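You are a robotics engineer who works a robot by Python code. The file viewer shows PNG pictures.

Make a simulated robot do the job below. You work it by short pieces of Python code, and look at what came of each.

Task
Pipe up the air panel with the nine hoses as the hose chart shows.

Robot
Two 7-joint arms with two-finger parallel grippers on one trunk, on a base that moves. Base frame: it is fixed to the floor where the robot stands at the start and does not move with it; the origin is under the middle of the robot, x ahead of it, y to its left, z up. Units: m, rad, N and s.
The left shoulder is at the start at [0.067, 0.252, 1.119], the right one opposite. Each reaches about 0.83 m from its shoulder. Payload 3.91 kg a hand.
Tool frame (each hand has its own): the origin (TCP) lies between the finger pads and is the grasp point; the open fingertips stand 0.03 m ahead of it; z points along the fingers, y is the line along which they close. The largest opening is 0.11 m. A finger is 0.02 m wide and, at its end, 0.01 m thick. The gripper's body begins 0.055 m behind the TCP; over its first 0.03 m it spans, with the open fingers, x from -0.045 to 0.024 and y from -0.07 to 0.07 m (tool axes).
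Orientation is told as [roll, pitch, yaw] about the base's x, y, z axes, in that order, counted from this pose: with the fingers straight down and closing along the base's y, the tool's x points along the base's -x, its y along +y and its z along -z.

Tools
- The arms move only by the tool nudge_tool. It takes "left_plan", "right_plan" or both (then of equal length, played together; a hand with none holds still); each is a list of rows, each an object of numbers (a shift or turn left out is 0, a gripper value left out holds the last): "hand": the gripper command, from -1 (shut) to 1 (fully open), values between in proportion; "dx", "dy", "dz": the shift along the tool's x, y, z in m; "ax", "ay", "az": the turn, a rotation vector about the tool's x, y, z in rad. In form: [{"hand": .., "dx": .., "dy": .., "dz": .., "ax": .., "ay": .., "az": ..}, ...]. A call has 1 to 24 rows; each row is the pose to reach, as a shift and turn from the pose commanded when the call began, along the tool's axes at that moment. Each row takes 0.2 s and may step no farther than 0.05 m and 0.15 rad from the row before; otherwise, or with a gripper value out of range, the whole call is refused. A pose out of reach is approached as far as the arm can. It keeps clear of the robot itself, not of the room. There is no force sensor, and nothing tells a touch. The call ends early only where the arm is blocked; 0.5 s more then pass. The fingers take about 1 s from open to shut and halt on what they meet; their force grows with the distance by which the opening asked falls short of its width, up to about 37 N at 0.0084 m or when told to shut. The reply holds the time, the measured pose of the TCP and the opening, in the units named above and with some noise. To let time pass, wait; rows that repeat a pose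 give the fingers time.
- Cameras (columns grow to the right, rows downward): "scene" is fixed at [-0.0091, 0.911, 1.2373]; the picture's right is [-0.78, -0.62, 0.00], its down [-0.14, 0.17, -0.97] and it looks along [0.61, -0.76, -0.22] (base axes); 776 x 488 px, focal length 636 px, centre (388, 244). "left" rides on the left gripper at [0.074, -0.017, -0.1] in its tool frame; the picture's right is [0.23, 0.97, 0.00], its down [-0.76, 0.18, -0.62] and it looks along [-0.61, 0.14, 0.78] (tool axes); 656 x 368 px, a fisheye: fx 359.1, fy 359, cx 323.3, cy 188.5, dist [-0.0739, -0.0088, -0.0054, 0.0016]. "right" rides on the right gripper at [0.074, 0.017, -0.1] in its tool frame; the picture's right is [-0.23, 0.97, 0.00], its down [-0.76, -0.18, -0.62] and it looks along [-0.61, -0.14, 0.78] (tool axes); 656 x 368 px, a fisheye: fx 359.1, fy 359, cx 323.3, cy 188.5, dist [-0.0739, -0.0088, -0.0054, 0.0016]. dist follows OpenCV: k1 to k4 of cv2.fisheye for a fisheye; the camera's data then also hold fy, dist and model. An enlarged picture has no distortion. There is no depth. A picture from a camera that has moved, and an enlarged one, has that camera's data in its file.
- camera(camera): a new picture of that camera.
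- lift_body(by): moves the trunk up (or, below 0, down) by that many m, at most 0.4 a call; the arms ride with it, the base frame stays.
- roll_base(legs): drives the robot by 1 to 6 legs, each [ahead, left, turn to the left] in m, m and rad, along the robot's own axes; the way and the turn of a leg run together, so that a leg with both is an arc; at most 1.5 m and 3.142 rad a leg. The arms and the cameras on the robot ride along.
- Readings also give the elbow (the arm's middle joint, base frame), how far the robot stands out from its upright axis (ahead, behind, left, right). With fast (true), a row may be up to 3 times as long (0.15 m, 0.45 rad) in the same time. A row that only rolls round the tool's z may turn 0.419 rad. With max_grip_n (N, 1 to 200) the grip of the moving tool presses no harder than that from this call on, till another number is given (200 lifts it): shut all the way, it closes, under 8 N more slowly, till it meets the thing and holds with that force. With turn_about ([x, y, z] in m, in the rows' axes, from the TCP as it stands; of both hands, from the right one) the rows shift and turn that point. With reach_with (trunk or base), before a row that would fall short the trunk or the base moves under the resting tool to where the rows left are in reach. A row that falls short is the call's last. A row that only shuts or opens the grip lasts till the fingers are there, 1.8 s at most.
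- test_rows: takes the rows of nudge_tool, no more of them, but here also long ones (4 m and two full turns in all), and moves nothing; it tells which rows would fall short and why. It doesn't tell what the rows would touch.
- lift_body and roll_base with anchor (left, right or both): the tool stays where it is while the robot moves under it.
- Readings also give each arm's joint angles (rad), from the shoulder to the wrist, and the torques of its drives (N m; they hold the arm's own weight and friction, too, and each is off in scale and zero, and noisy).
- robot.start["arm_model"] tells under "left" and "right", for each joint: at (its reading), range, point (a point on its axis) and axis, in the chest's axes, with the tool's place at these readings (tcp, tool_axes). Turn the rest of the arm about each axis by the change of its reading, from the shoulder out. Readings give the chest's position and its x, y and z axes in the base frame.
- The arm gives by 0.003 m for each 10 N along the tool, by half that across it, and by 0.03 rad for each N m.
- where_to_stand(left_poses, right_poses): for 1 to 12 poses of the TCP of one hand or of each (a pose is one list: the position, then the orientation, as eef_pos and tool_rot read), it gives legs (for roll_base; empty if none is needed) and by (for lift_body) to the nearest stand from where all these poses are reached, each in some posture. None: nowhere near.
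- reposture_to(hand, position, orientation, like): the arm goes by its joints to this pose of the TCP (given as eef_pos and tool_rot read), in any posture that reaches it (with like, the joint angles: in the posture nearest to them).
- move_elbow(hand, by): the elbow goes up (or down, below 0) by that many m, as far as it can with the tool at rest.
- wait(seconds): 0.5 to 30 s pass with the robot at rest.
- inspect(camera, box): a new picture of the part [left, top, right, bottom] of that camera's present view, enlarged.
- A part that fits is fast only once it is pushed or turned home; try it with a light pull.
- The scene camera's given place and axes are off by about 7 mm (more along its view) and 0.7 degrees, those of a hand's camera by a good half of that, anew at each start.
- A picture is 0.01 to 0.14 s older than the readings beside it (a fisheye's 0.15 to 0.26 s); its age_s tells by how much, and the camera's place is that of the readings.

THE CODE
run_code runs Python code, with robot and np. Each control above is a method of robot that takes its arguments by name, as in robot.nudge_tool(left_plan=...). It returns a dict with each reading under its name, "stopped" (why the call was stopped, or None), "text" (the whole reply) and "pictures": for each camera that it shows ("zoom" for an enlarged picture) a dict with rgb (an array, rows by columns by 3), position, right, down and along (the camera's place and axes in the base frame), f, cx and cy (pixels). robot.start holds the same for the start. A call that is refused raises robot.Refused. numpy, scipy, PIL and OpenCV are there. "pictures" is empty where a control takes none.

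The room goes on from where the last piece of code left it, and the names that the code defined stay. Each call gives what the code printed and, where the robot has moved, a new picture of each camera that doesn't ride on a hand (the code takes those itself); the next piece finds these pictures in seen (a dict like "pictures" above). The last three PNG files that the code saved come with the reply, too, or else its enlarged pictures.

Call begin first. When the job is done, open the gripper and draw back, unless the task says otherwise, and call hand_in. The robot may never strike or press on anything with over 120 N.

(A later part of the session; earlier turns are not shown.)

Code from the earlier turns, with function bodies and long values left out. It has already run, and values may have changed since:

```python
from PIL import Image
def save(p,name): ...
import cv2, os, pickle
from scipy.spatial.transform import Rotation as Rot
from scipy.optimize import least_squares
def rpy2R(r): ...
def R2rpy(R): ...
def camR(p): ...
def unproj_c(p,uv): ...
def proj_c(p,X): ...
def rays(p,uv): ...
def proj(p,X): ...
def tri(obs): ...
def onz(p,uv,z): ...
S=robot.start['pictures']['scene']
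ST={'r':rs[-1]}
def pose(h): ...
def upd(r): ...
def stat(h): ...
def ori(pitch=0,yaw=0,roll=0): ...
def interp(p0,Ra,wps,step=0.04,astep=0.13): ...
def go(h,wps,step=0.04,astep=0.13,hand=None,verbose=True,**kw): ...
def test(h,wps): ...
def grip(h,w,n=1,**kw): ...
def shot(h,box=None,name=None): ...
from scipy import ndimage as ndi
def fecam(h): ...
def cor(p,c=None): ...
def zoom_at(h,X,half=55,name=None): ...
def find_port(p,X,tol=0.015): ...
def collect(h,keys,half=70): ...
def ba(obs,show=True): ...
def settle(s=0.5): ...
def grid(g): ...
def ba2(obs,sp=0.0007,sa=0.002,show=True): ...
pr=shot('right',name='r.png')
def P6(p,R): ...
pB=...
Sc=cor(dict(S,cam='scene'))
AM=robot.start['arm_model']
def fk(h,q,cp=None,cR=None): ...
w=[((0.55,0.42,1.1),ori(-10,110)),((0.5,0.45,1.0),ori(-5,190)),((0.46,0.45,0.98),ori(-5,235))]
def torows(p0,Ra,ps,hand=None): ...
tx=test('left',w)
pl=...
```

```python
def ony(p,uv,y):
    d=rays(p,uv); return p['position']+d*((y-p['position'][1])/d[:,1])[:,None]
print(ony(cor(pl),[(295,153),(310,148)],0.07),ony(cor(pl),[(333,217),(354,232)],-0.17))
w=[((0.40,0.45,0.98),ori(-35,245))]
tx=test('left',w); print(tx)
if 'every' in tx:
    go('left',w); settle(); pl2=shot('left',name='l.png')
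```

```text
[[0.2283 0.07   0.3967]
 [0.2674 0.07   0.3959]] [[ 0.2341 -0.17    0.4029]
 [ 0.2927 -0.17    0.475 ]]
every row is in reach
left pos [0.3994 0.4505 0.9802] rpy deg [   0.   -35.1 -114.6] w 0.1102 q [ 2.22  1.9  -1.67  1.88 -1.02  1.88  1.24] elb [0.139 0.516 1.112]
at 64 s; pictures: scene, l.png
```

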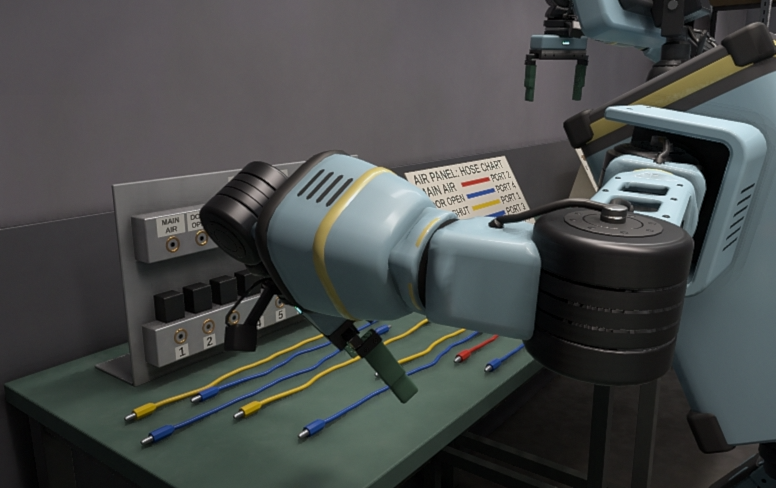

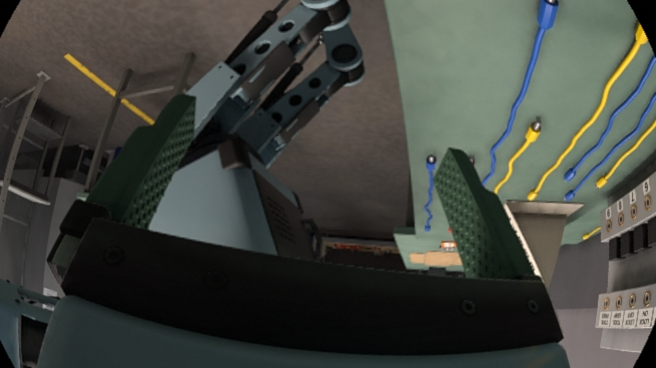

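```python
q=cor(pl2)
print('torso corner',tri([(q,(235,155)),(Sc,(706,432))]))
print(ony(q,[(247,168),(262,210),(276,250)],0.08))
print('knee',tri([(cor(pl),(333,217)),(q,(343,53))]))
print('edge',onz(q,[(385,5),(400,120),(412,225),(393,232)],0.819))
print('legs',onz(Sc,[(600,312)],0.78), rays(Sc,[(610,330),(590,480),(607,480),(638,480),(655,480)]))
for uv in [(590,480),(607,480),(638,480),(655,480)]:
    print(uv,ony(Sc,uv,-0.53),ony(Sc,uv,-0.64))
def ik(h,p,R,cp,cR,q0,qn=None,w=0.003):
    lo,hi=np.array(AM[h]['range']).T; qn=q0 if qn is None else qn
    def f(q):
        a,B,_=fk(h,q,cp,cR); return np.r_[a-p,0.2*Rot.from_matrix(R.T@B).as_rotvec(),w*(q-qn)[:3]]
    s=least_squares(f,np.clip(q0,lo+1e-3,hi-1e-3),bounds=(lo,hi)); return s.x,np.linalg.norm(s.fun[:6])
def segd(P,a,b):
    t=np.clip((P-a)@(b-a)/((b-a)@(b-a)),0,1); return np.linalg.norm(P-(a+t[:,None]*(b-a)),axis=1).min()
u=np.linspace(0,1,30)[:,None]
CH=np.vstack([np.array([0.761,-0.085,1.088])*(1-u)+np.array([0.768,-0.505,1.088])*u,np.array([0.627,-0.518,0.82])*(1-u)+np.array([0.768,-0.505,1.088])*u,np.array([0.81,-0.51,0.82])*(1-u)+np.array([0.72,-0.505,1.0])*u])
cR=np.array(ST['r']['chest axes']).T
for bx,by in [(0.28,-0.3),(0.31,-0.3),(0.33,-0.3),(0.25,-0.42)]:
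  for th,yaw,roll in [(35,90,-10),(35,70,0),(40,60,0),(45,70,0)]:
    R=ori(-th,yaw,0)
    if roll: R=Rot.from_rotvec(np.radians([0,roll,0])).as_matrix()@R
    p=np.array([0.981,-0.385,0.8265])-R@np.array([0,0,0.024])
    cp=np.array([bx+0.048,by,1.135])
    qq,e=ik('right',p,R,cp,cR,np.array([2.3,0.6,-1.8,1.2,-1.5,1.3,-2.5]))
    pts=fk('right',qq,cp,cR)[2]
    print(bx,by,th,yaw,'err %.3f'%e,qq.round(2),pts[3].round(2),pts[5].round(2),'clear %.3f'%segd(CH,pts[3],pts[5]))
```

```text
torso corner (array([0.1435, 0.0981, 0.8223]), [np.float64(0.0012334537507897412), np.float64(0.0012314404981383306)])
[[0.1612 0.08   0.8388]
 [0.2015 0.08   0.9063]
 [0.2346 0.08   0.9649]]
knee (array([ 0.2166, -0.2119,  0.367 ]), [np.float64(0.0038909068147229046), np.float64(0.003893708352772539)])
edge [[ 0.4092  0.3869  0.819 ]
 [ 0.4091  0.2059  0.819 ]
 [ 0.4211 -0.3583  0.819 ]
 [ 0.3647 -0.473   0.819 ]]
legs [[ 0.4573 -0.3754  0.78  ]] [[ 0.302  -0.8901 -0.3412]
 [ 0.2822 -0.7973 -0.5334]
 [ 0.2616 -0.8067 -0.5298]
 [ 0.2246 -0.8223 -0.5227]
 [ 0.2046 -0.8302 -0.5185]]
(590, 480) [[ 0.5068 -0.53    0.2746]] [[ 0.5457 -0.64    0.201 ]]
(607, 480) [[ 0.4642 -0.53    0.2922]] [[ 0.4999 -0.64    0.2199]]
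(638, 480) [[ 0.3905 -0.53    0.3226]] [[ 0.4206 -0.64    0.2527]]
(655, 480) [[ 0.3522 -0.53    0.3385]] [[ 0.3793 -0.64    0.2697]]
0.28 -0.3 35 90 err 0.031 [ 2.14  0.18 -2.57  0.83 -2.86 -0.75 -1.97] [ 0.68 -0.6   1.13] [ 0.94 -0.53  0.98] clear 0.066
0.28 -0.3 35 70 err 0.073 [ 2.25  0.31 -2.4   1.38 -1.57  0.18 -3.  ] [ 0.67 -0.64  1.17] [ 0.85 -0.47  0.98] clear 0.040
0.28 -0.3 40 60 err 0.047 [ 2.16  0.39 -2.23  1.35 -1.57  0.26 -3.  ] [ 0.66 -0.66  1.14] [ 0.86 -0.48  0.98] clear 0.054
0.28 -0.3 45 70 err 0.000 [ 2.16  0.2  -2.56  0.9  -2.86 -0.66 -1.61] [ 0.68 -0.6   1.14] [ 0.93 -0.53  0.98] clear 0.069
0.31 -0.3 35 90 err 0.029 [ 2.22  0.24 -2.57  1.07 -2.86 -0.61 -2.  ] [ 0.7  -0.62  1.16] [ 0.94 -0.52  0.98] clear 0.080
0.31 -0.3 35 70 err 0.062 [ 2.29  0.34 -2.42  1.47 -1.57  0.18 -3.  ] [ 0.69 -0.65  1.18] [ 0.87 -0.48  0.99] clear 0.053
0.31 -0.3 40 60 err 0.035 [ 2.18  0.43 -2.24  1.44 -1.57  0.26 -3.  ] [ 0.69 -0.67  1.15] [ 0.87 -0.49  0.98] clear 0.070
0.31 -0.3 45 70 err 0.000 [ 2.23  0.28 -2.55  1.13 -2.86 -0.54 -1.65] [ 0.7  -0.63  1.16] [ 0.93 -0.53  0.98] clear 0.085
0.33 -0.3 35 90 err 0.028 [ 2.26  0.28 -2.57  1.2  -2.86 -0.54 -2.02] [ 0.72 -0.63  1.17] [ 0.94 -0.52  0.98] clear 0.089
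0.33 -0.3 35 70 err 0.055 [ 2.31  0.36 -2.42  1.53 -1.57  0.18 -3.  ] [ 0.71 -0.65  1.18] [ 0.88 -0.48  0.99] clear 0.062
0.33 -0.3 40 60 err 0.028 [ 2.2   0.46 -2.26  1.51 -1.57  0.25 -3.  ] [ 0.7  -0.68  1.15] [ 0.88 -0.49  0.99] clear 0.080
0.33 -0.3 45 70 err 0.000 [ 2.26  0.32 -2.54  1.25 -2.86 -0.46 -1.68] [ 0.72 -0.64  1.17] [ 0.93 -0.53  0.98] clear 0.095
0.25 -0.42 35 90 err 0.042 [ 2.02 -0.09 -2.57  0.51 -2.86 -0.76 -1.8 ] [ 0.64 -0.63  1.09] [ 0.92 -0.54  0.98] clear 0.082
0.25 -0.42 35 70 err 0.078 [ 2.1   0.09 -2.18  1.09 -1.57  0.35 -3.  ] [ 0.65 -0.68  1.12] [ 0.84 -0.48  0.99] clear 0.054
0.25 -0.42 40 60 err 0.050 [ 2.02  0.12 -2.05  1.04 -1.57  0.39 -3.  ] [ 0.65 -0.68  1.1 ] [ 0.85 -0.49  0.98] clear 0.064
0.25 -0.42 45 70 err 0.072 [ 2.08  0.13 -2.22  1.11 -1.57  0.14 -3.  ] [ 0.65 -0.69  1.12] [ 0.84 -0.51  0.97] clear 0.073
at 64 s; pictures: none, as the robot has not moved
```

```python
print(tri([(pr,(152,184)),(q,(393,232)),(pB,(27,69))]), onz(pr,[(195,225),(300,202)],0.819), onz(pB,[(47,78)],0.819))
for bx,by in [(0.28,-0.28),(0.31,-0.28),(0.33,-0.27),(0.23,-0.45)]:
  for th,yaw,roll in [(35,90,-10),(45,90,-12),(40,75,0),(45,75,0),(50,80,0)]:
    R=ori(th,yaw-180,0)
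    if roll: R=Rot.from_rotvec(np.radians([0,roll,0])).as_matrix()@R
    p=np.array([0.981,-0.392,0.8265])-R@np.array([0,0,0.022])
    cp=np.array([bx+0.048,by,1.135])
    qq,e=ik('right',p,R,cp,cR,np.array([2.2,0.6,-1.7,1.2,-1.5,0.8,-0.5]))
    pts=fk('right',qq,cp,cR)[2]
    print(bx,by,th,yaw,'err %.3f'%e,qq.round(2),pts[3].round(2),pts[5].round(2),'clear %.3f'%segd(CH,pts[3],pts[5]))
```

```text
(array([ 0.3552, -0.614 ,  0.796 ]), [np.float64(0.004853376452578305), np.float64(0.0037257386787250793), np.float64(0.005097308769560591)]) [[ 0.4314 -0.5441  0.819 ]
 [ 0.4242 -0.3796  0.819 ]] [[ 0.4341 -0.5726  0.819 ]]
0.28 -0.28 35 90 err 0.000 [ 1.91  0.32 -1.78  0.74 -0.87  0.97 -1.47] [ 0.67 -0.61  1.08] [ 0.95 -0.51  1.  ] clear 0.070
0.28 -0.28 45 90 err 0.000 [ 1.87  0.34 -1.79  0.68 -0.62  0.97 -1.7 ] [ 0.66 -0.61  1.06] [ 0.95 -0.54  0.97] clear 0.085
0.28 -0.28 40 75 err 0.000 [ 1.9   0.35 -1.79  0.77 -0.8   0.92 -1.2 ] [ 0.66 -0.62  1.07] [ 0.95 -0.52  0.99] clear 0.080
0.28 -0.28 45 75 err 0.000 [ 1.89  0.37 -1.8   0.78 -0.68  0.89 -1.3 ] [ 0.66 -0.63  1.07] [ 0.94 -0.54  0.98] clear 0.089
0.28 -0.28 50 80 err 0.000 [ 1.85  0.32 -1.78  0.61 -0.52  1.02 -1.53] [ 0.66 -0.61  1.05] [ 0.95 -0.55  0.96] clear 0.084
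0.31 -0.28 35 90 err 0.000 [ 1.94  0.44 -1.8   1.01 -0.95  0.87 -1.33] [ 0.69 -0.65  1.08] [ 0.95 -0.51  1.  ] clear 0.096
0.31 -0.28 45 90 err 0.000 [ 1.9   0.47 -1.82  0.97 -0.67  0.83 -1.6 ] [ 0.68 -0.66  1.07] [ 0.95 -0.54  0.97] clear 0.113
0.31 -0.28 40 75 err 0.000 [ 1.93  0.47 -1.81  1.03 -0.87  0.81 -1.08] [ 0.68 -0.66  1.08] [ 0.95 -0.52  0.99] clear 0.104
0.31 -0.28 45 75 err 0.000 [ 1.91  0.49 -1.82  1.04 -0.74  0.77 -1.2 ] [ 0.68 -0.66  1.08] [ 0.94 -0.54  0.98] clear 0.113
0.31 -0.28 50 80 err 0.000 [ 1.88  0.46 -1.82  0.92 -0.55  0.86 -1.44] [ 0.68 -0.65  1.07] [ 0.95 -0.55  0.96] clear 0.117
0.33 -0.27 35 90 err 0.000 [ 1.95  0.52 -1.82  1.15 -0.99  0.83 -1.27] [ 0.7  -0.66  1.09] [ 0.95 -0.51  1.  ] clear 0.106
0.33 -0.27 45 90 err 0.000 [ 1.91  0.55 -1.84  1.11 -0.7   0.78 -1.57] [ 0.69 -0.67  1.08] [ 0.95 -0.54  0.97] clear 0.123
0.33 -0.27 40 75 err 0.000 [ 1.94  0.55 -1.83  1.17 -0.91  0.77 -1.03] [ 0.69 -0.67  1.09] [ 0.95 -0.52  0.99] clear 0.113
0.33 -0.27 45 75 err 0.000 [ 1.92  0.57 -1.84  1.17 -0.78  0.72 -1.16] [ 0.69 -0.68  1.08] [ 0.94 -0.54  0.98] clear 0.121
0.33 -0.27 50 80 err 0.000 [ 1.9   0.55 -1.84  1.07 -0.57  0.8  -1.41] [ 0.69 -0.67  1.07] [ 0.95 -0.55  0.96] clear 0.128
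0.23 -0.45 35 90 err 0.039 [ 1.85 -0.19 -1.72  0.19 -0.93  0.92 -1.45] [ 0.61 -0.61  1.06] [ 0.9  -0.52  1.  ] clear 0.060
0.23 -0.45 45 90 err 0.037 [ 1.82 -0.16 -1.72  0.19 -0.7   0.89 -1.64] [ 0.61 -0.62  1.05] [ 0.9  -0.55  0.98] clear 0.079
0.23 -0.45 40 75 err 0.035 [ 1.84 -0.18 -1.72  0.19 -0.85  0.89 -1.19] [ 0.61 -0.61  1.06] [ 0.9  -0.53  0.99] clear 0.066
0.23 -0.45 45 75 err 0.032 [ 1.82 -0.16 -1.72  0.19 -0.74  0.87 -1.28] [ 0.61 -0.62  1.05] [ 0.9  -0.54  0.98] clear 0.075
0.23 -0.45 50 80 err 0.039 [ 1.81 -0.14 -1.72  0.19 -0.61  0.9  -1.43] [ 0.61 -0.63  1.04] [ 0.9  -0.56  0.97] clear 0.086
at 64 s; pictures: none, as the robot has not moved
```

```python
w=[((0.48,0.42,1.08),ori(-10,170)),((0.52,0.40,1.15),ori(-15,90))]
print(test('left',w)); go('left',w)
Rg=ori(42,-108,0)
w=[((0.62,-0.40,1.22),ori(15,-70)),((0.64,-0.40,1.2),Rg)]
tx=test('right',w); print(tx)
if 'every' in tx:
    go('right',w)
    b=ST['r']['robot x, y, heading']
    r=upd(robot.roll_base(legs=[[0,-0.28-b[1],0],[0.31-b[0],0,0]])); print(r['text'])
    settle(); pr=shot('right',name='r.png')
```

```text
every row is in reach
left pos [0.52   0.3981 1.1485] rpy deg [  0.2 -15.3  89.5] w 0.1102 q [ 0.5   2.11  0.29  1.99 -1.19  1.74 -1.1 ] elb [0.24  0.474 1.304]
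every row is in reach
right pos [ 0.6408 -0.3992  1.2007] rpy deg [  -0.1   42.1 -108.1] w 0.1102 q [ 2.62  1.2  -1.66  1.6  -0.83  1.47 -0.72] elb [ 0.343 -0.612  1.204]
clock: 76.0
left_eef_pos: [0.6778, 0.1811, 1.1498]
left_tool_rot: [0.006, -0.267, 1.564]
left_gripper_width: 0.1102
left_joint angles: [0.503, 2.105, 0.288, 1.988, -1.196, 1.735, -1.1]
left_joint torques: [5.33, 13.5, 9.64, -5.83, -0.33, 0.3, 0.11]
left_elbow: [0.3979, 0.2564, 1.3052]
right_eef_pos: [0.7972, -0.6159, 1.1998]
right_tool_rot: [-0.002, 0.735, -1.886]
right_gripper_width: 0.1102
right_joint angles: [2.625, 1.204, -1.655, 1.604, -0.826, 1.471, -0.721]
right_joint torques: [12.31, -5.22, 7.64, -3.96, 0.45, -0.3, -0.12]
right_elbow: [0.4994, -0.8287, 1.204]
trunk travel left (down, up): [-0.391, 0.123]
robot x, y, heading: [0.3084, -0.2721, 0.001]
stands out: [0.561, 0.295, 0.614, 0.616]
chest position: [0.3548, -0.2772, 1.1372]
chest axes: [[0.8863, 0.0002, -0.4631], [-0.0003, 1.0, 0.0], [0.4631, 0.0001, 0.8863]]
at 76 s; pictures: scene, r.png
```

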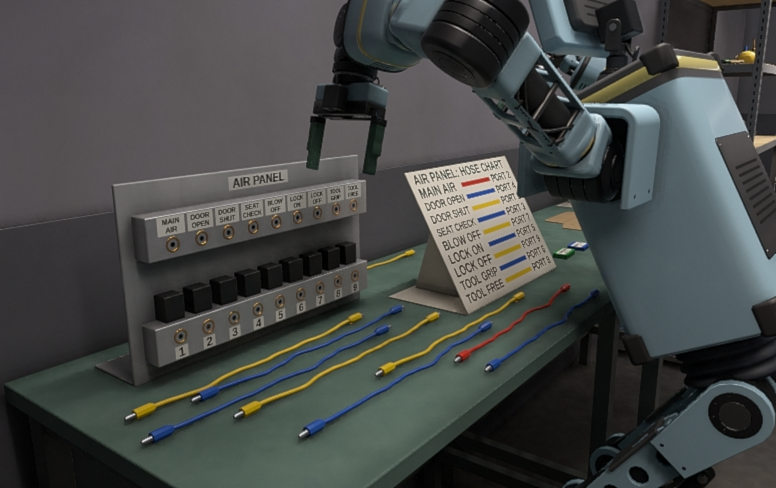

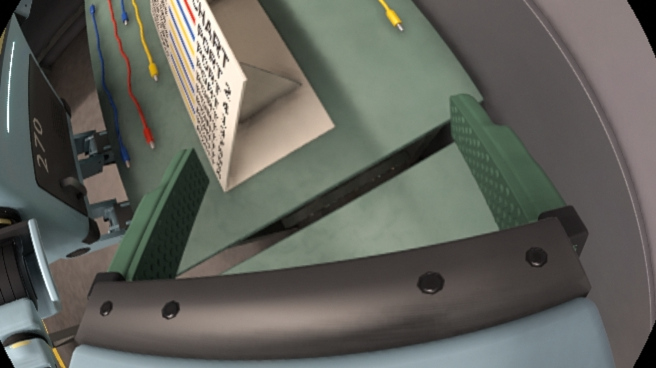

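```python
def clr():
    pts=fk('right',ST['r']['right_joint angles'])[2]; print('elbow',pts[3].round(3),'wrist',pts[5].round(3),'clear to chart %.3f'%segd(CH,pts[3],pts[5]))
print(grip('right',0.05))
w=[((0.93,-0.54,1.1),Rg),((0.965,-0.46,0.98),Rg),((0.972,-0.42,0.90),Rg)]
tx=test('right',w); print(tx)
if 'every' in tx:
    for v in w[:2]:
        if not go('right',[v]): break
        clr()
    settle(); pr=shot('right',name='r.png')
```

```text
0.0502
every row is in reach
right pos [ 0.9317 -0.5402  1.1007] rpy deg [  -0.2   42.1 -108.1] w 0.0502 q [ 2.33  0.86 -1.68  1.29 -0.87  1.22 -0.88] elb [ 0.604 -0.761  1.191]
elbow [ 0.605 -0.76   1.195] wrist [ 0.892 -0.66   1.243] clear to chart 0.235
right pos [ 0.9646 -0.4585  0.9805] rpy deg [  -0.1   42.1 -108.1] w 0.0502 q [ 2.15  0.68 -1.75  1.25 -0.9   0.96 -0.91] elb [ 0.652 -0.716  1.147]
elbow [ 0.649 -0.716  1.146] wrist [ 0.924 -0.58   1.121] clear to chart 0.142
at 81 s; pictures: scene, r.png
```

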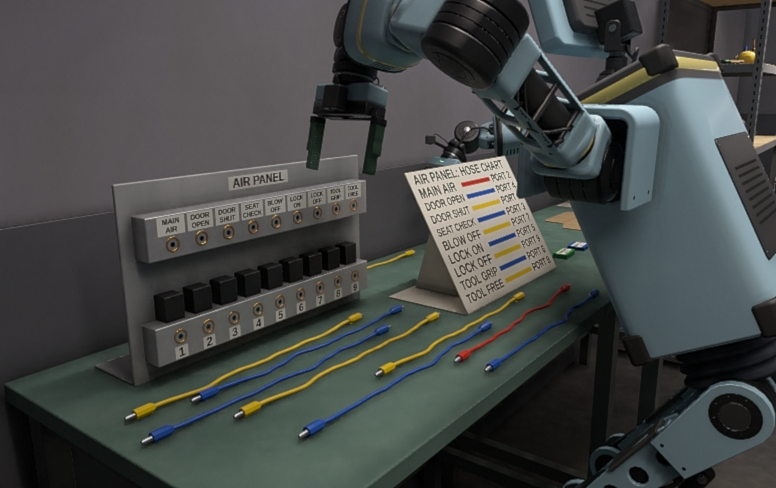

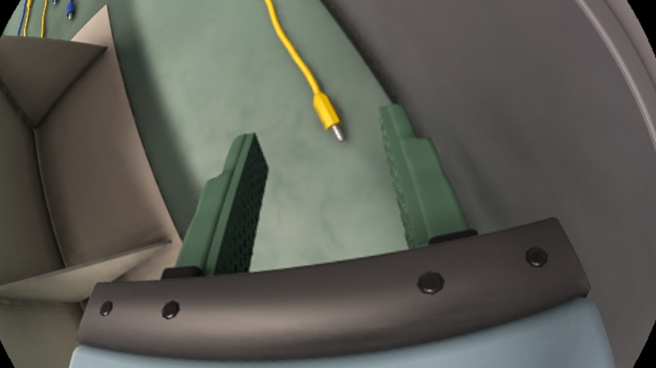

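```python
print(onz(pr,[(326,110),(316,91),(342,140)],0.8265))
zs=zoom_at('scene',np.array([0.98,-0.39,0.85]),40)
print(tri([(pr,(326,110)),(Sc,(409,253))]))
Rg=ori(42,-104,0)
gp=np.array([0.981,-0.392,0.8265])
def tcp_for(gp,R,clear=0.0015,tz=0.819):
    # TCP so that the lowest finger corner is 'clear' above the table and the pad centre at plug height is over gp
    cs=[np.array([sx*0.01,0,0.03]) for sx in(-1,1)]; low=min((R@c)[2] for c in cs)
    z=tz+clear-low
    c=cs[int(np.argmin([(R@c)[2] for c in cs]))]; o=R@c
    d=R[:,2].copy(); d[2]=0; n=np.linalg.norm(d); d/=max(n,1e-9)
    th=np.arcsin(n); hh=gp[2]-(tz+clear)
    mid=(min(hh/max(np.tan(th),1e-6),0.02*np.cos(th))-hh*np.tan(th))/2
    return np.array([gp[0]-o[0]-d[0]*mid,gp[1]-o[1]-d[1]*mid,z])
T=tcp_for(gp,Rg); print(T)
go('right',[(T+[0,-0.005,0.05],Rg)]); clr(); settle(); pr=shot('right',name='r.png')
zs=zoom_at('scene',np.array([0.98,-0.39,0.87]),42,'a.png')
```

```text
[[ 0.9758 -0.3886  0.8265]
 [ 0.9764 -0.3699  0.8265]
 [ 0.9753 -0.4167  0.8265]]
(array([ 0.9767, -0.3882,  0.828 ]), [np.float64(0.0011504529476863042), np.float64(0.001137017061833188)])
[ 0.9778 -0.4049  0.8495]
right pos [ 0.9786 -0.41    0.8993] rpy deg [   0.2   41.8 -103.9] w 0.0502 q [ 1.98  0.52 -1.72  1.08 -0.91  0.9  -1.04] elb [ 0.675 -0.668  1.1  ]
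elbow [ 0.675 -0.669  1.099] wrist [ 0.946 -0.533  1.04 ] clear to chart 0.107
at 82 s; pictures: scene, r.png, a.png
```

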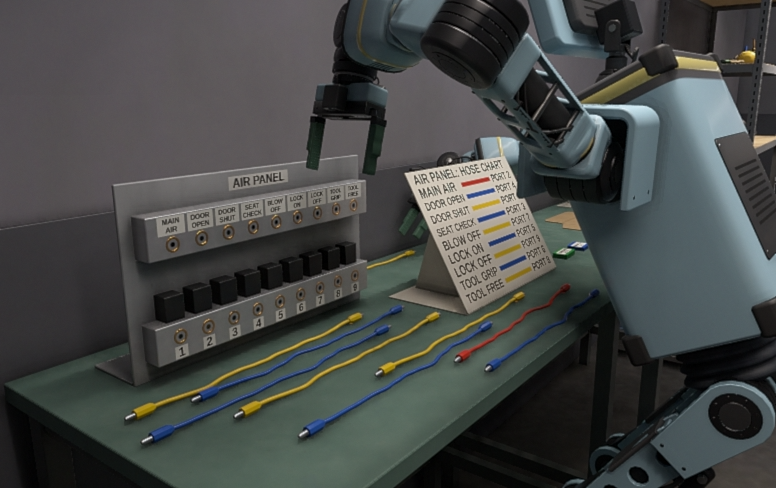

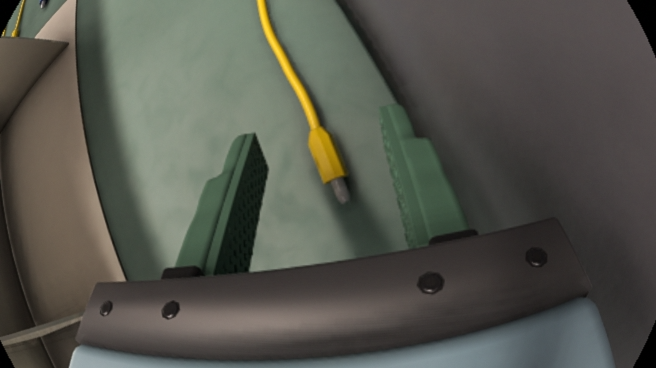

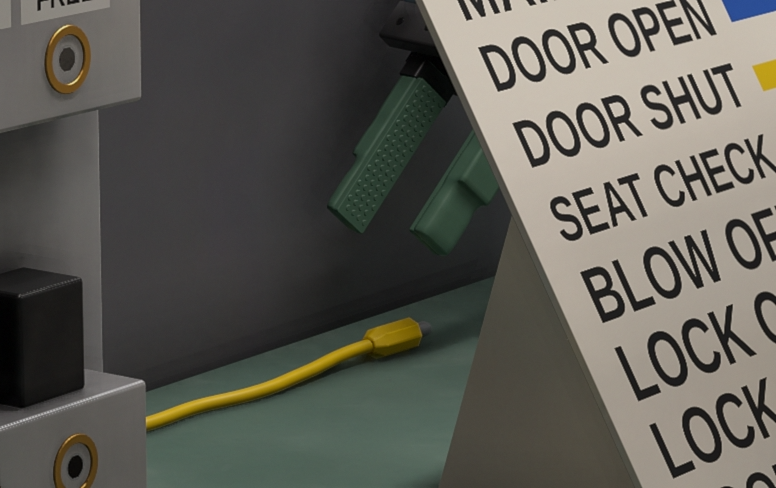

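```python
g=onz(pr,[(327,158)],0.8265)[0]; print(g)
gp=np.array([0.977,-0.388,0.8265]); T=tcp_for(gp,Rg,0.002)
go('right',[(T+[0,0,0.015],Rg),(T,Rg)],step=0.015); clr(); settle()
zs=zoom_at('scene',np.array([0.98,-0.39,0.85]),42,'a.png')
print(grip('right',0,max_grip_n=20)); settle()
pr=shot('right',name='r.png'); stat('right')
```

```text
[ 0.9757 -0.3916  0.8265]
right pos [ 0.973  -0.4018  0.8478] rpy deg [   0.2   41.8 -104. ] w 0.0502 q [ 1.9   0.48 -1.74  1.04 -0.91  0.83 -1.1 ] elb [ 0.676 -0.659  1.076]
elbow [ 0.677 -0.658  1.076] wrist [ 0.943 -0.524  0.992] clear to chart 0.104
0.0136
right pos [ 0.9729 -0.402   0.848 ] rpy deg [   0.2   41.8 -104. ] w 0.0136 q [ 1.9   0.48 -1.74  1.04 -0.91  0.83 -1.1 ] elb [ 0.677 -0.657  1.072]
at 86 s; pictures: scene, a.png, r.png
```

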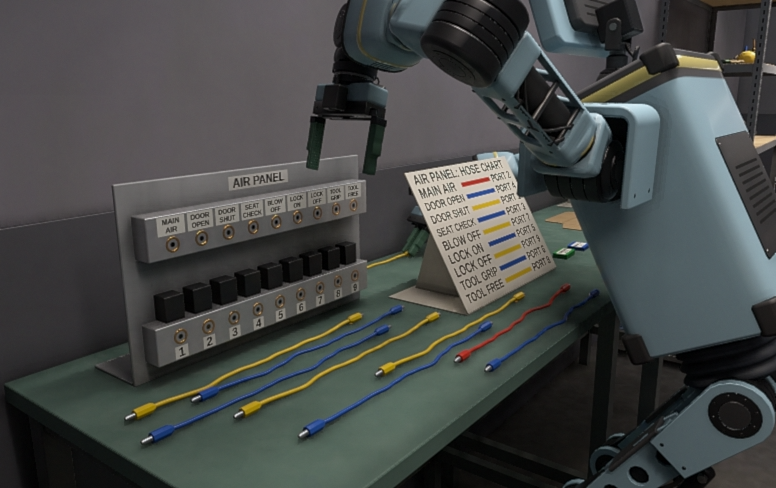

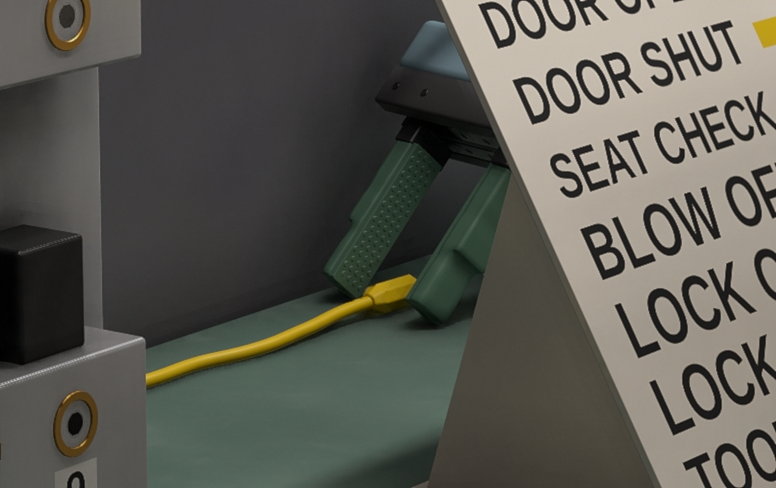

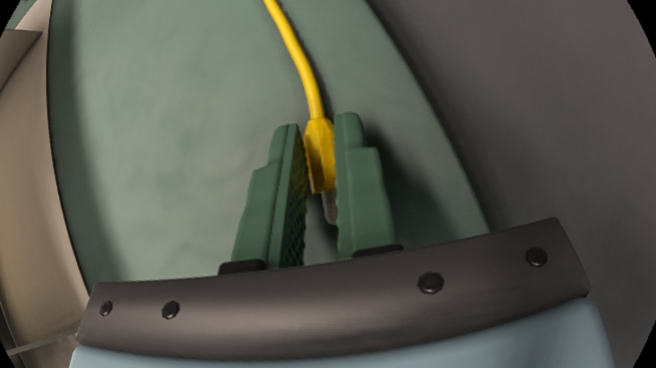

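```python
w=[((0.968,-0.42,0.92),Rg),((0.955,-0.45,1.05),Rg),((0.93,-0.46,1.18),Rg)]
tx=test('right',w); print(tx)
if 'every' in tx:
    go('right',w,step=0.025); clr(); settle(); pr=shot('right',name='r.png')
    zs=shot('scene',[330,100,570,300],'a.png')
```

```text
every row is in reach
right pos [ 0.931  -0.4597  1.1816] rpy deg [  -0.2   42.1 -103.7] w 0.0136 q [ 2.46  0.66 -1.67  1.18 -0.81  1.31 -0.79] elb [ 0.631 -0.709  1.233]
elbow [ 0.633 -0.71   1.236] wrist [ 0.901 -0.585  1.323] clear to chart 0.239
at 91 s; pictures: scene, r.png, a.png
```

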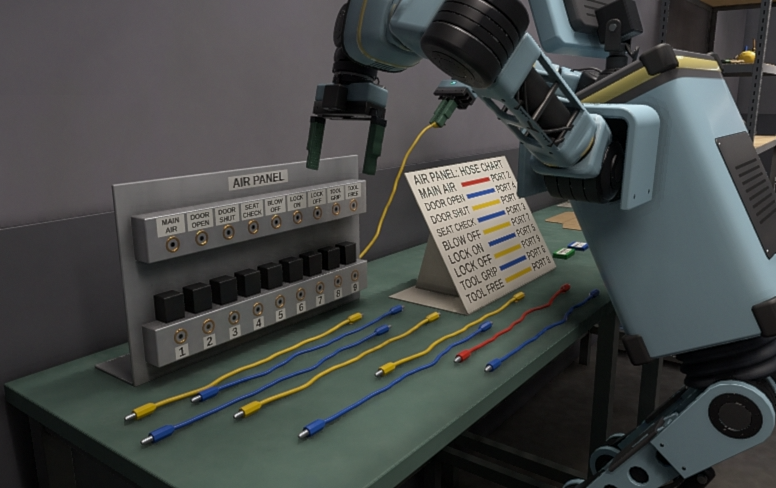

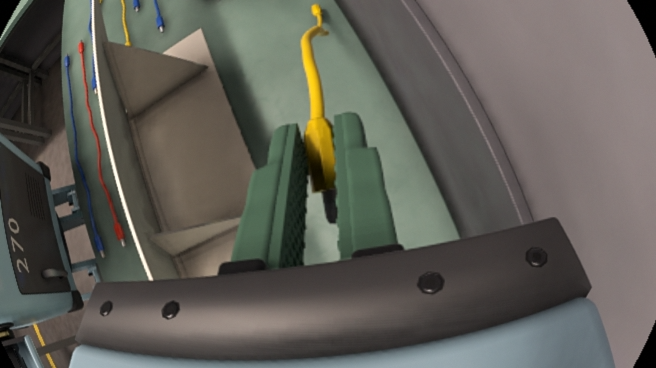

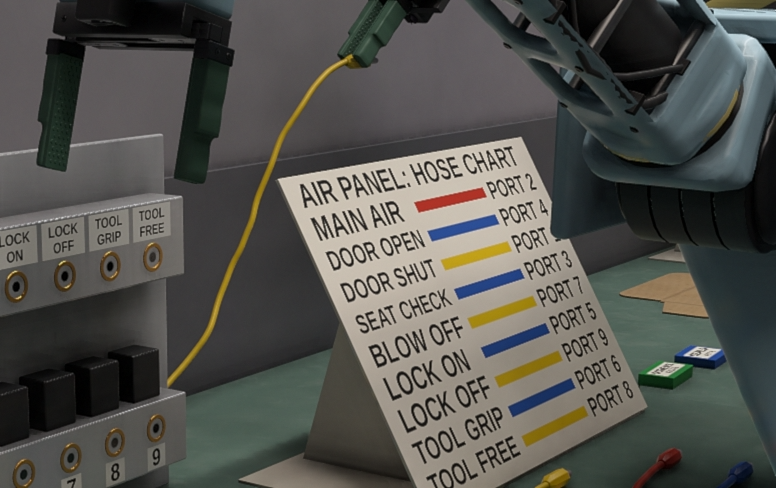

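```python
w=[((0.92,-0.53,1.28),ori(42,-104)),((0.90,-0.62,1.38),ori(45,-104)),((0.89,-0.68,1.38),ori(45,-104))]
tx=test('right',w); print(tx)
if 'every' in tx:
    go('right',w,step=0.025); clr(); settle(1.5); pr=shot('right',name='r.png')
    zs=shot('scene',[400,0,776,300],'a.png')
```

```text
right hand would fall short: row 2, 3 (row 2: joint 6 at its end (1 is at the shoulder); short by 0.044 m and 0.017 rad; no clear posture reaches the last pose from here; it does with the base 0.2 m ahead and 0.0 to the left; it does with the tool turned by [-0.087, -0.367, -0.367] rad about the base axes; with reach_with the robot looks for a place from which the rows are in reach)
at 91 s; pictures: scene
```

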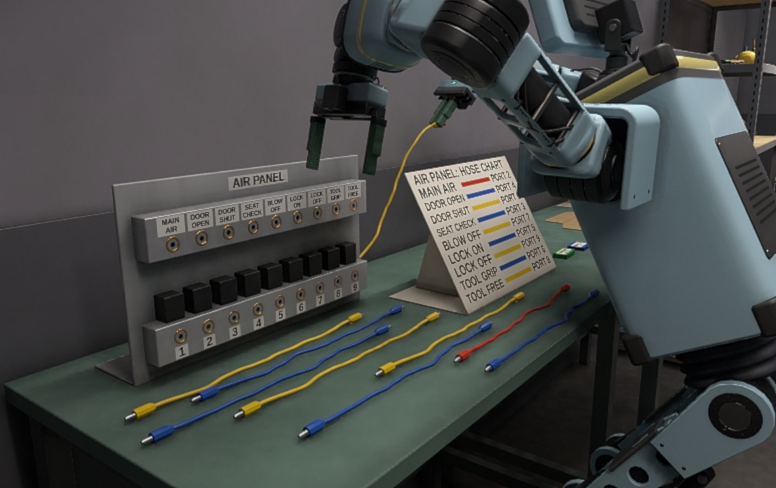

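```python
w=[((0.89,-0.52,1.28),ori(42,-125)),((0.85,-0.60,1.38),ori(45,-150)),((0.83,-0.64,1.38),ori(45,-160))]
tx=test('right',w); print(tx)
if 'every' in tx:
    go('right',w,step=0.025,astep=0.08); clr(); settle(1.5); pr=shot('right',name='r.png')
    zs=shot('scene',[400,0,776,300],'a.png')
```

```text
every row is in reach
right pos [ 0.8284 -0.6405  1.3799] rpy deg [  -0.3   44.9 -160.3] w 0.0136 q [ 2.74  0.94 -1.28  1.38 -1.43  1.68  0.21] elb [ 0.534 -0.783  1.276]
elbow [ 0.539 -0.781  1.272] wrist [ 0.704 -0.686  1.515] clear to chart 0.399
at 96 s; pictures: scene, r.png, a.png
```

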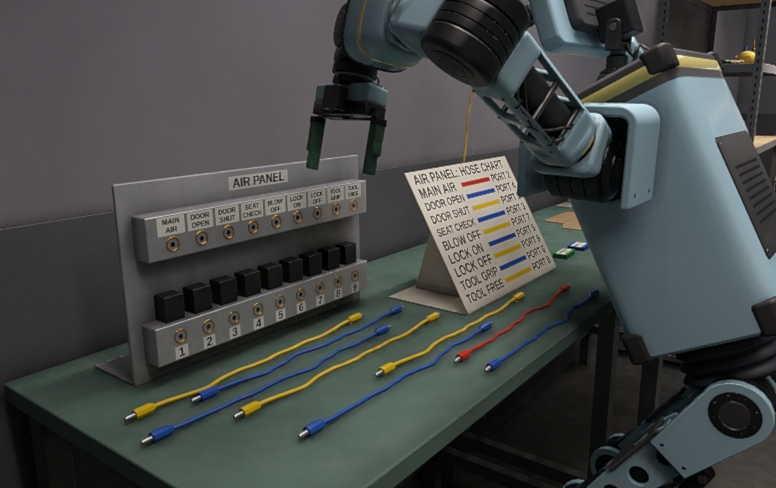

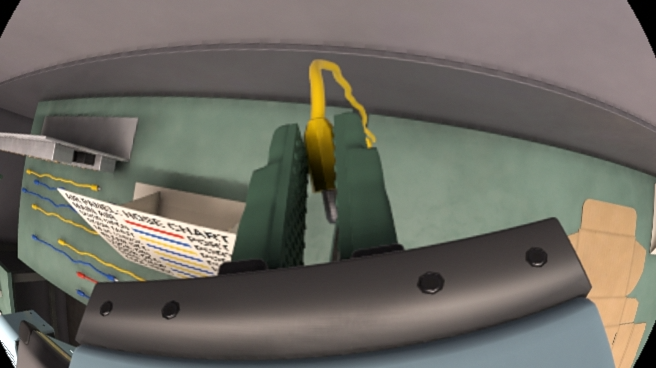

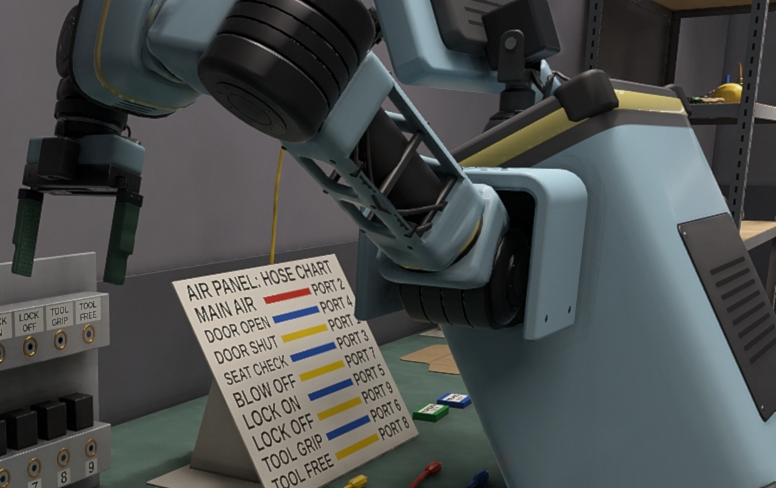

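```python
print(tri([(pr,(370,142)),(Sc,(465,165))]))
def ortho(p,z=0.823,xr=(0.38,0.86),yr=(-0.6,0.6),res=0.001,gridl=True):
    xs=np.arange(xr[1],xr[0],-res); ys=np.arange(yr[1],yr[0],-res)
    X,Y=np.meshgrid(xs,ys,indexing='ij'); Pw=np.c_[X.ravel(),Y.ravel(),np.full(X.size,z)]
    q=cor(p); uv=proj(q,Pw).astype(np.float32)-0.5
    uv[((Pw-q['position'])@q['along'])<0.02]=-10
    im=cv2.remap(np.asarray(p['rgb']),uv[:,0].reshape(X.shape),uv[:,1].reshape(X.shape),cv2.INTER_LINEAR)
    im=np.ascontiguousarray(im)
    if gridl: im=addgrid(im,xr,yr,res)
    return im
def addgrid(im,xr,yr,res,st=None):
    st=st or(0.1 if xr[1]-xr[0]>0.25 else 0.02)
    for x in np.arange(np.ceil(xr[0]/st)*st,xr[1],st):
        r_=int(round((xr[1]-x)/res)); im[r_:r_+1,::3]=255; cv2.putText(im,'%.2f'%x,(2,r_-2),0,0.38,(255,255,255),1)
    for y in np.arange(np.ceil(yr[0]/st)*st,yr[1],st):
        c_=int(round((yr[1]-y)/res)); im[::3,c_:c_+1]=255; cv2.putText(im,'%.2f'%y,(c_+2,im.shape[0]-4),0,0.38,(255,255,255),1)
    return im
Image.fromarray(ortho(dict(S,cam='scene'))).save('a.png')
go('right',[((0.83,-0.66,1.40),ori(45,-160))],step=0.015)
r=upd(robot.roll_base(legs=[[-0.2,0,0]])); settle(1.0); stat('right')
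pr=shot('right',name='r.png')
```

```text
(array([ 0.9355, -0.6197,  1.0374]), [np.float64(0.017711894330040976), np.float64(0.017709336598140387)])
right pos [ 0.8305 -0.6593  1.3997] rpy deg [   0.2   45.  -159.7] w 0.0136 q [ 2.77  0.91 -1.28  1.25 -1.45  1.73  0.12] elb [ 0.54  -0.772  1.283]
right pos [ 0.6281 -0.6595  1.4018] rpy deg [   0.2   45.  -159.9] w 0.0136 q [ 2.77  0.91 -1.28  1.25 -1.45  1.73  0.12] elb [ 0.333 -0.773  1.282]
at 104 s; pictures: scene, a.png, r.png
```

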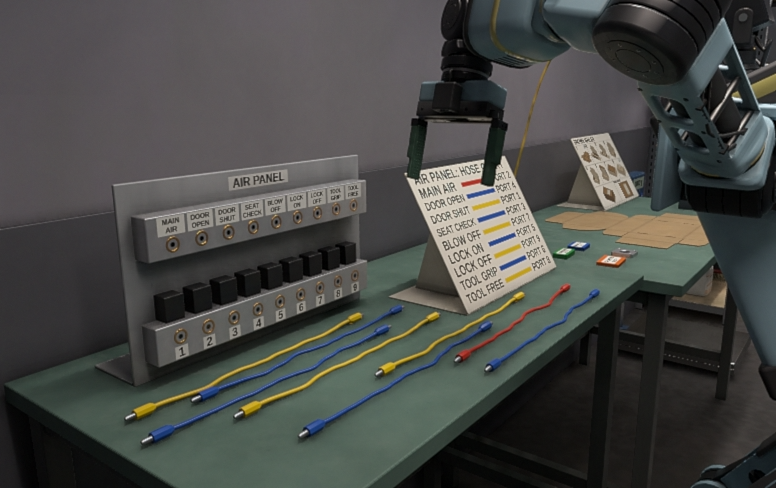

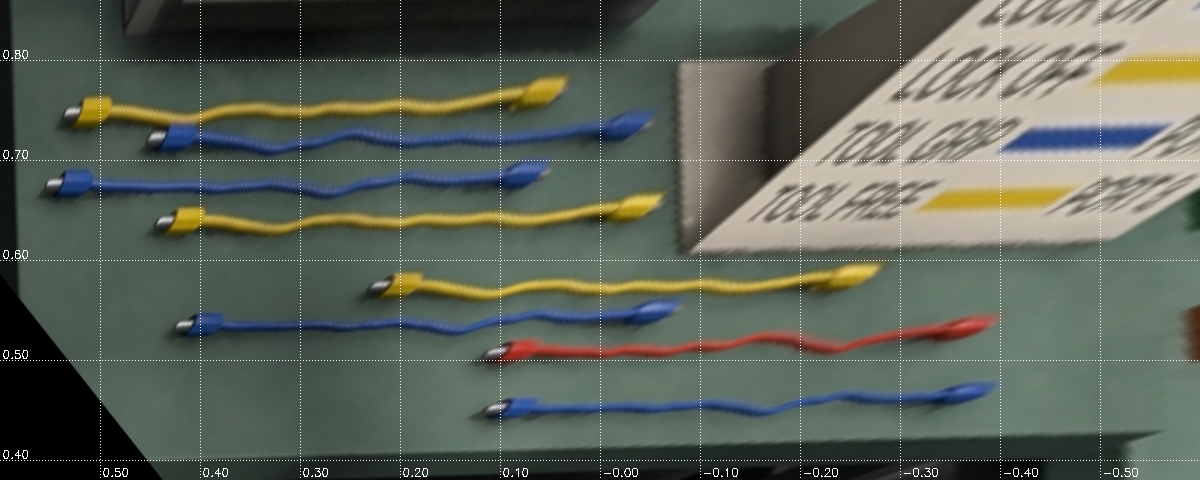

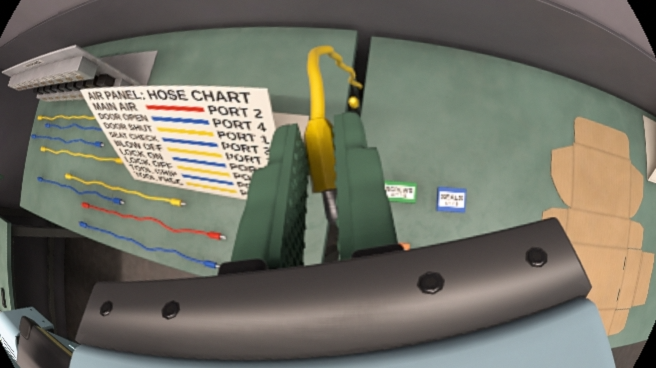

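```python
settle(4)
r=upd(robot.roll_base(legs=[[-0.13,0,0]])); 
w=[((0.46,-0.62,1.39),ori(45,-140))]
print(test('right',w)); go('right',w,step=0.012,astep=0.04)
settle(6); stat('right'); print(ST['r']['robot x, y, heading'])
pr=shot('right',name='r.png')
```

```text
every row is in reach
right pos [ 0.46   -0.6201  1.3913] rpy deg [   0.1   45.1 -140.2] w 0.0135 q [ 2.7   0.95 -1.18  1.35 -1.22  1.75 -0.03] elb [ 0.208 -0.784  1.266]
right pos [ 0.4601 -0.62    1.3913] rpy deg [   0.1   45.1 -140.2] w 0.0135 q [ 2.7   0.95 -1.18  1.35 -1.22  1.75 -0.03] elb [ 0.208 -0.784  1.266]
[-0.026, -0.2765, 0.002]
at 123 s; pictures: scene, r.png
```

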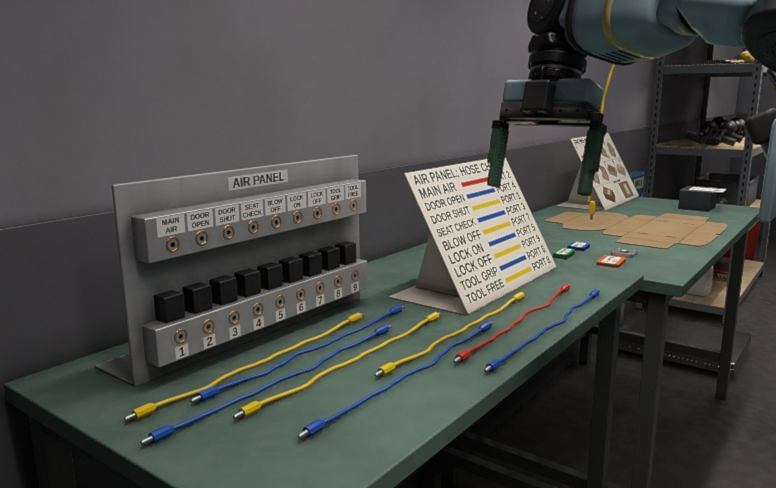

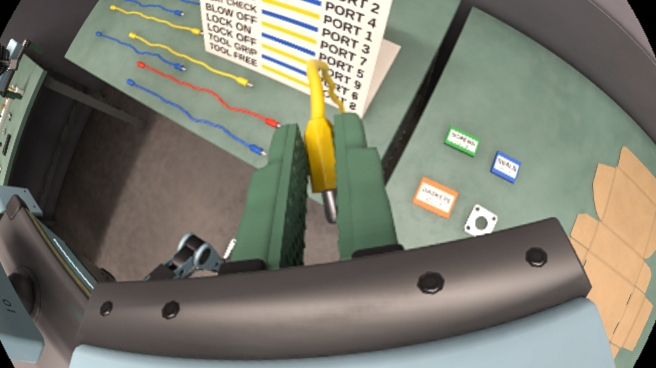

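```python
print(ony(Sc,(592,219),-0.556))
w=[((0.44,-0.60,1.38),ori(45,-120))]
print(test('right',w)); go('right',w,step=0.012,astep=0.04)
r=upd(robot.roll_base(legs=[[0,0.3,0]]))
w=[((0.435,-0.14,1.37),ori(45,-115))]
tx=test('right',w); print(tx)
if 'every' in tx: go('right',w,step=0.015,astep=0.04)
settle(8); print(ST['r']['robot x, y, heading'])
pr=shot('right',name='r.png')
```

```text
[[ 0.5575 -0.556   0.9422]]
every row is in reach
right pos [ 0.4414 -0.6002  1.3806] rpy deg [   0.1   44.7 -119.7] w 0.0135 q [ 2.62  0.94 -1.09  1.32 -1.03  1.81 -0.27] elb [ 0.216 -0.785  1.259]
every row is in reach
right pos [ 0.4335 -0.1412  1.37  ] rpy deg [   0.3   45.3 -114.9] w 0.0135 q [ 2.59  0.73 -1.1   1.52 -1.04  1.57 -0.02] elb [ 0.263 -0.436  1.276]
[-0.0247, 0.0156, -0.003]
at 143 s; pictures: scene, r.png
```

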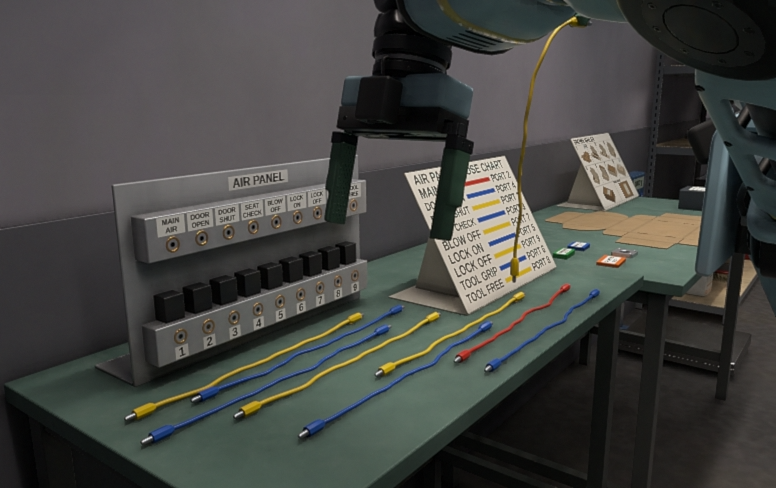

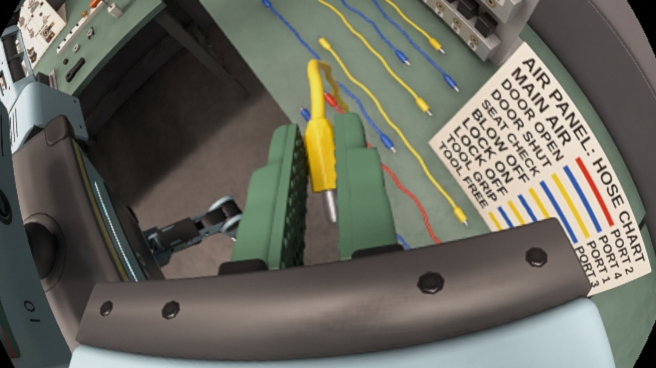

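```python
print(onz(Sc,(513,281),0.922))
Rl=ori(42,-90)
w=[((0.472,-0.12,1.29),ori(43,-93))]
w2=[((0.475,-0.15,1.25),Rl),((0.478,-0.22,1.19),Rl),((0.483,-0.35,1.07),Rl),((0.489,-0.45,0.95),Rl),((0.493,-0.52,0.86),Rl)]
tx=test('right',w+w2); print(tx)
if 'every' in tx:
    go('right',w,step=0.008,astep=0.03); settle(4)
    zs=shot('scene',[400,200,640,400],'a.png')
    go('right',w2,step=0.015); settle()
    pr=shot('right',name='r.png')
```

```text
[[ 0.4916 -0.0411  0.922 ]]
every row is in reach
right pos [ 0.4714 -0.1206  1.2888] rpy deg [ -0.2  42.9 -92.9] w 0.0135 q [ 2.38  0.66 -1.1   1.44 -0.95  1.6  -0.46] elb [ 0.301 -0.416  1.23 ]
right pos [ 0.4919 -0.5182  0.8613] rpy deg [ -0.5  42.2 -90.2] w 0.0135 q [ 1.64  1.03 -1.22  0.66 -1.02  1.7  -1.97] elb [ 0.228 -0.506  1.059]
at 161 s; pictures: scene, a.png, r.png
```

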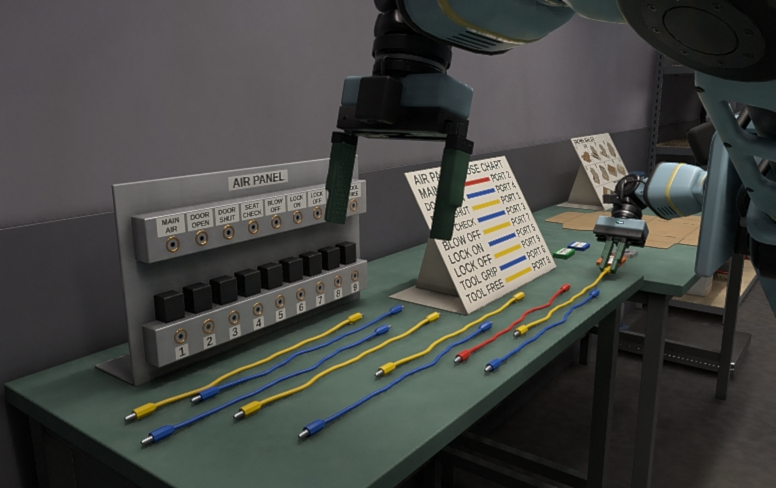

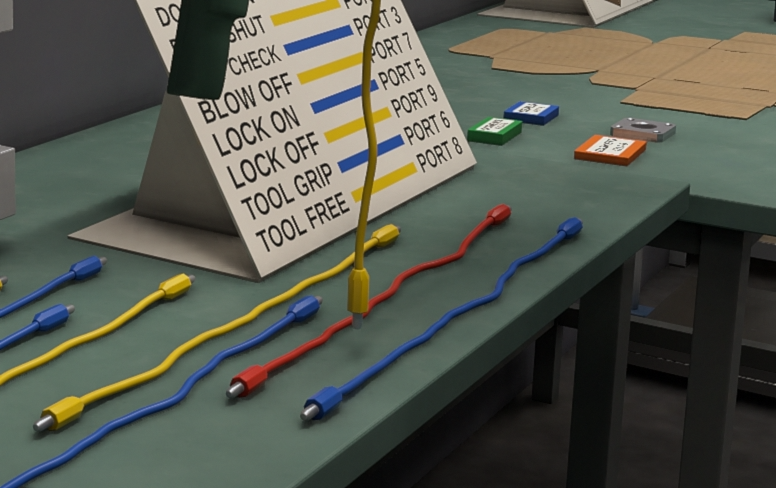

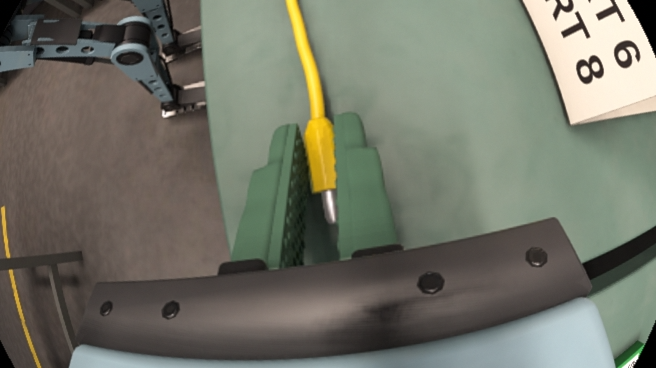

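```python
p,R=pose('right')
go('right',[((p[0],p[1],0.8515),Rl)],step=0.01); print(grip('right',0.036))
go('right',[((p[0],p[1],0.93),Rl),((0.48,-0.40,0.97),ori(20,-90))],step=0.03)
r=upd(robot.roll_base(legs=[[0.13,-0.08,0]]))
def cmask(img,col):
    c=ndi.gaussian_filter(np.asarray(img).astype(float),(0.8,0.8,0)); R_,G_,B_=c[...,0],c[...,1],c[...,2]
    if col=='y': return (R_>1.6*B_+5)&(R_>0.97*G_)&(G_>0.62*R_)&(G_>1.3*B_)
    if col=='b': return (B_>1.3*R_+5)&(B_>1.15*G_)
    if col=='r': return (R_>1.6*G_+5)&(R_>1.6*B_)
ang=np.linspace(0,2*np.pi,24,endpoint=False)
BODY=[(0,0.0079),(-0.0245,0.0079),(-0.031,0.0045)]
PIN=[(0,0.0037),(0.0115,0.0037),(0.014,0.0022)]
def rings(F,a,prof):
    a=a/np.linalg.norm(a); e1=np.cross(a,[0.1,0.05,1.]); e1/=np.linalg.norm(e1); e2=np.cross(a,e1)
    return np.vstack([F+a*s+r*(np.cos(ang)[:,None]*e1+np.sin(ang)[:,None]*e2) for s,r in prof])
def hull(q,P):
    uv=proj(q,P); i=cv2.convexHull(uv.astype(np.float32),returnPoints=False)[:,0]; return uv[i]
def resamp(h,n=80):
    h=np.vstack([h,h[:1]]); s=np.r_[0,np.cumsum(np.linalg.norm(np.diff(h,axis=0),axis=1))]; t=np.linspace(0,s[-1],n,endpoint=False)
    return np.c_[np.interp(t,s,h[:,0]),np.interp(t,s,h[:,1])]
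def draw(im,q,F,a,col=(255,0,255)):
    for prof in (BODY,PIN):
        cv2.polylines(im,[np.round((hull(q,rings(F,a,prof))-0.5)*16).astype(np.int32)],True,col,1,cv2.LINE_AA,4)
    return im
def avec(yaw,pit=0): return np.array([np.cos(yaw)*np.cos(pit),np.sin(yaw)*np.cos(pit),np.sin(pit)])
def fit_plug(p,col,c0,yaw0,z=0.8265,search=0.02,name=None):
    # c0: rough body centre (x,y); returns front-face centre F, axis a
    q=cor(p); m=ndi.binary_fill_holes(cmask(p['rgb'],col)) if False else cmask(p['rgb'],col)
    s=q['f']/((np.array([c0[0],c0[1],z])-q['position'])@q['along'])
    m=ndi.binary_closing(m,iterations=max(1,int(s*0.0006)))
    lab,n=ndi.label(~m); sz=ndi.sum(~m,lab,range(1,n+1))
    for k in np.where(sz<(0.009*s)**2)[0]: m[lab==k+1]=True
    din=ndi.distance_transform_edt(m); sd=(ndi.distance_transform_edt(~m)-din); sd=np.where(m,sd+0.5,sd-0.5)/s
    core=din>0.0055*s; lab,n=ndi.label(core); best=None
    for k in range(1,n+1):
        cy,cx=ndi.center_of_mass(lab==k); c=onz(q,(cx+.5,cy+.5),z)[0]; e=np.hypot(*(c[:2]-np.array(c0[:2])))
        if (lab==k).sum()>(0.003*s)**2 and e<search and(best is None or e<best[0]): best=(e,c)
    if best is None: print('no plug found'); 
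    c=best[1] if best else np.array([c0[0],c0[1],z])
    def res(x,keep=None):
        a=avec(x[2]); F=np.array([x[0],x[1],z])+a*0.013
        pts=resamp(hull(q,rings(F,a,BODY)))
        d=ndi.map_coordinates(sd,[pts[:,1]-.5,pts[:,0]-.5],order=1,mode='nearest')
        ex=proj(q,np.array([F-a*t for t in(0.031,0.034,0.037,0.04)]))
        wgt=np.clip((np.linalg.norm(pts[:,None]-ex[None],axis=2).min(1)/s-0.004)/0.002,0,1)
        return d*wgt/0.0005
    sols=[least_squares(res,[c[0],c[1],yaw0+dy],x_scale=[.001,.001,.05],diff_step=None,loss='soft_l1') for dy in(-0.3,0,0.3)]
    so=min(sols,key=lambda s_:s_.cost); x=so.x; a=avec(x[2]); F=np.array([x[0],x[1],z])+a*0.013
    print('plug centre',x[:2],'yaw %.1f'%np.degrees(x[2]),'rms mm %.2f'%(0.5*np.sqrt(np.mean(so.fun**2))))
    if name: Image.fromarray(draw(np.ascontiguousarray(p['rgb']).copy(),q,F,a)).save(name)
    return F,a
Rd=ori(15,-90)
w=[((0.575,-0.25,0.92),Rd)]
tx=test('right',w); print(tx)
if 'every' in tx:
    go('right',w); settle()
    z=zoom_at('right',np.array([0.585,-0.245,0.8265]),70)
    F,a=fit_plug(z,'y',(0.585,-0.245),np.radians(-85),name='a.png')
```

```text
right pos [ 0.4918 -0.5179  0.85  ] rpy deg [  0.2  41.9 -89.9] w 0.0135 q [ 1.62  1.02 -1.22  0.66 -1.02  1.68 -1.99] elb [ 0.225 -0.502  1.055]
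0.0363
right pos [ 0.4821 -0.4002  0.9728] rpy deg [ -0.3  19.9 -90.2] w 0.0363 q [ 1.85  1.2  -1.24  1.55 -1.32  1.6  -1.22] elb [ 0.186 -0.533  1.108]
every row is in reach
right pos [ 0.5748 -0.2494  0.919 ] rpy deg [ -0.1  15.  -90.2] w 0.0363 q [ 1.8   0.88 -1.33  1.96 -1.57  1.44 -0.52] elb [ 0.4   -0.551  1.078]
plug centre [ 0.5762 -0.237 ] yaw -88.8 rms mm 0.21
at 168 s; pictures: scene, a.png
```

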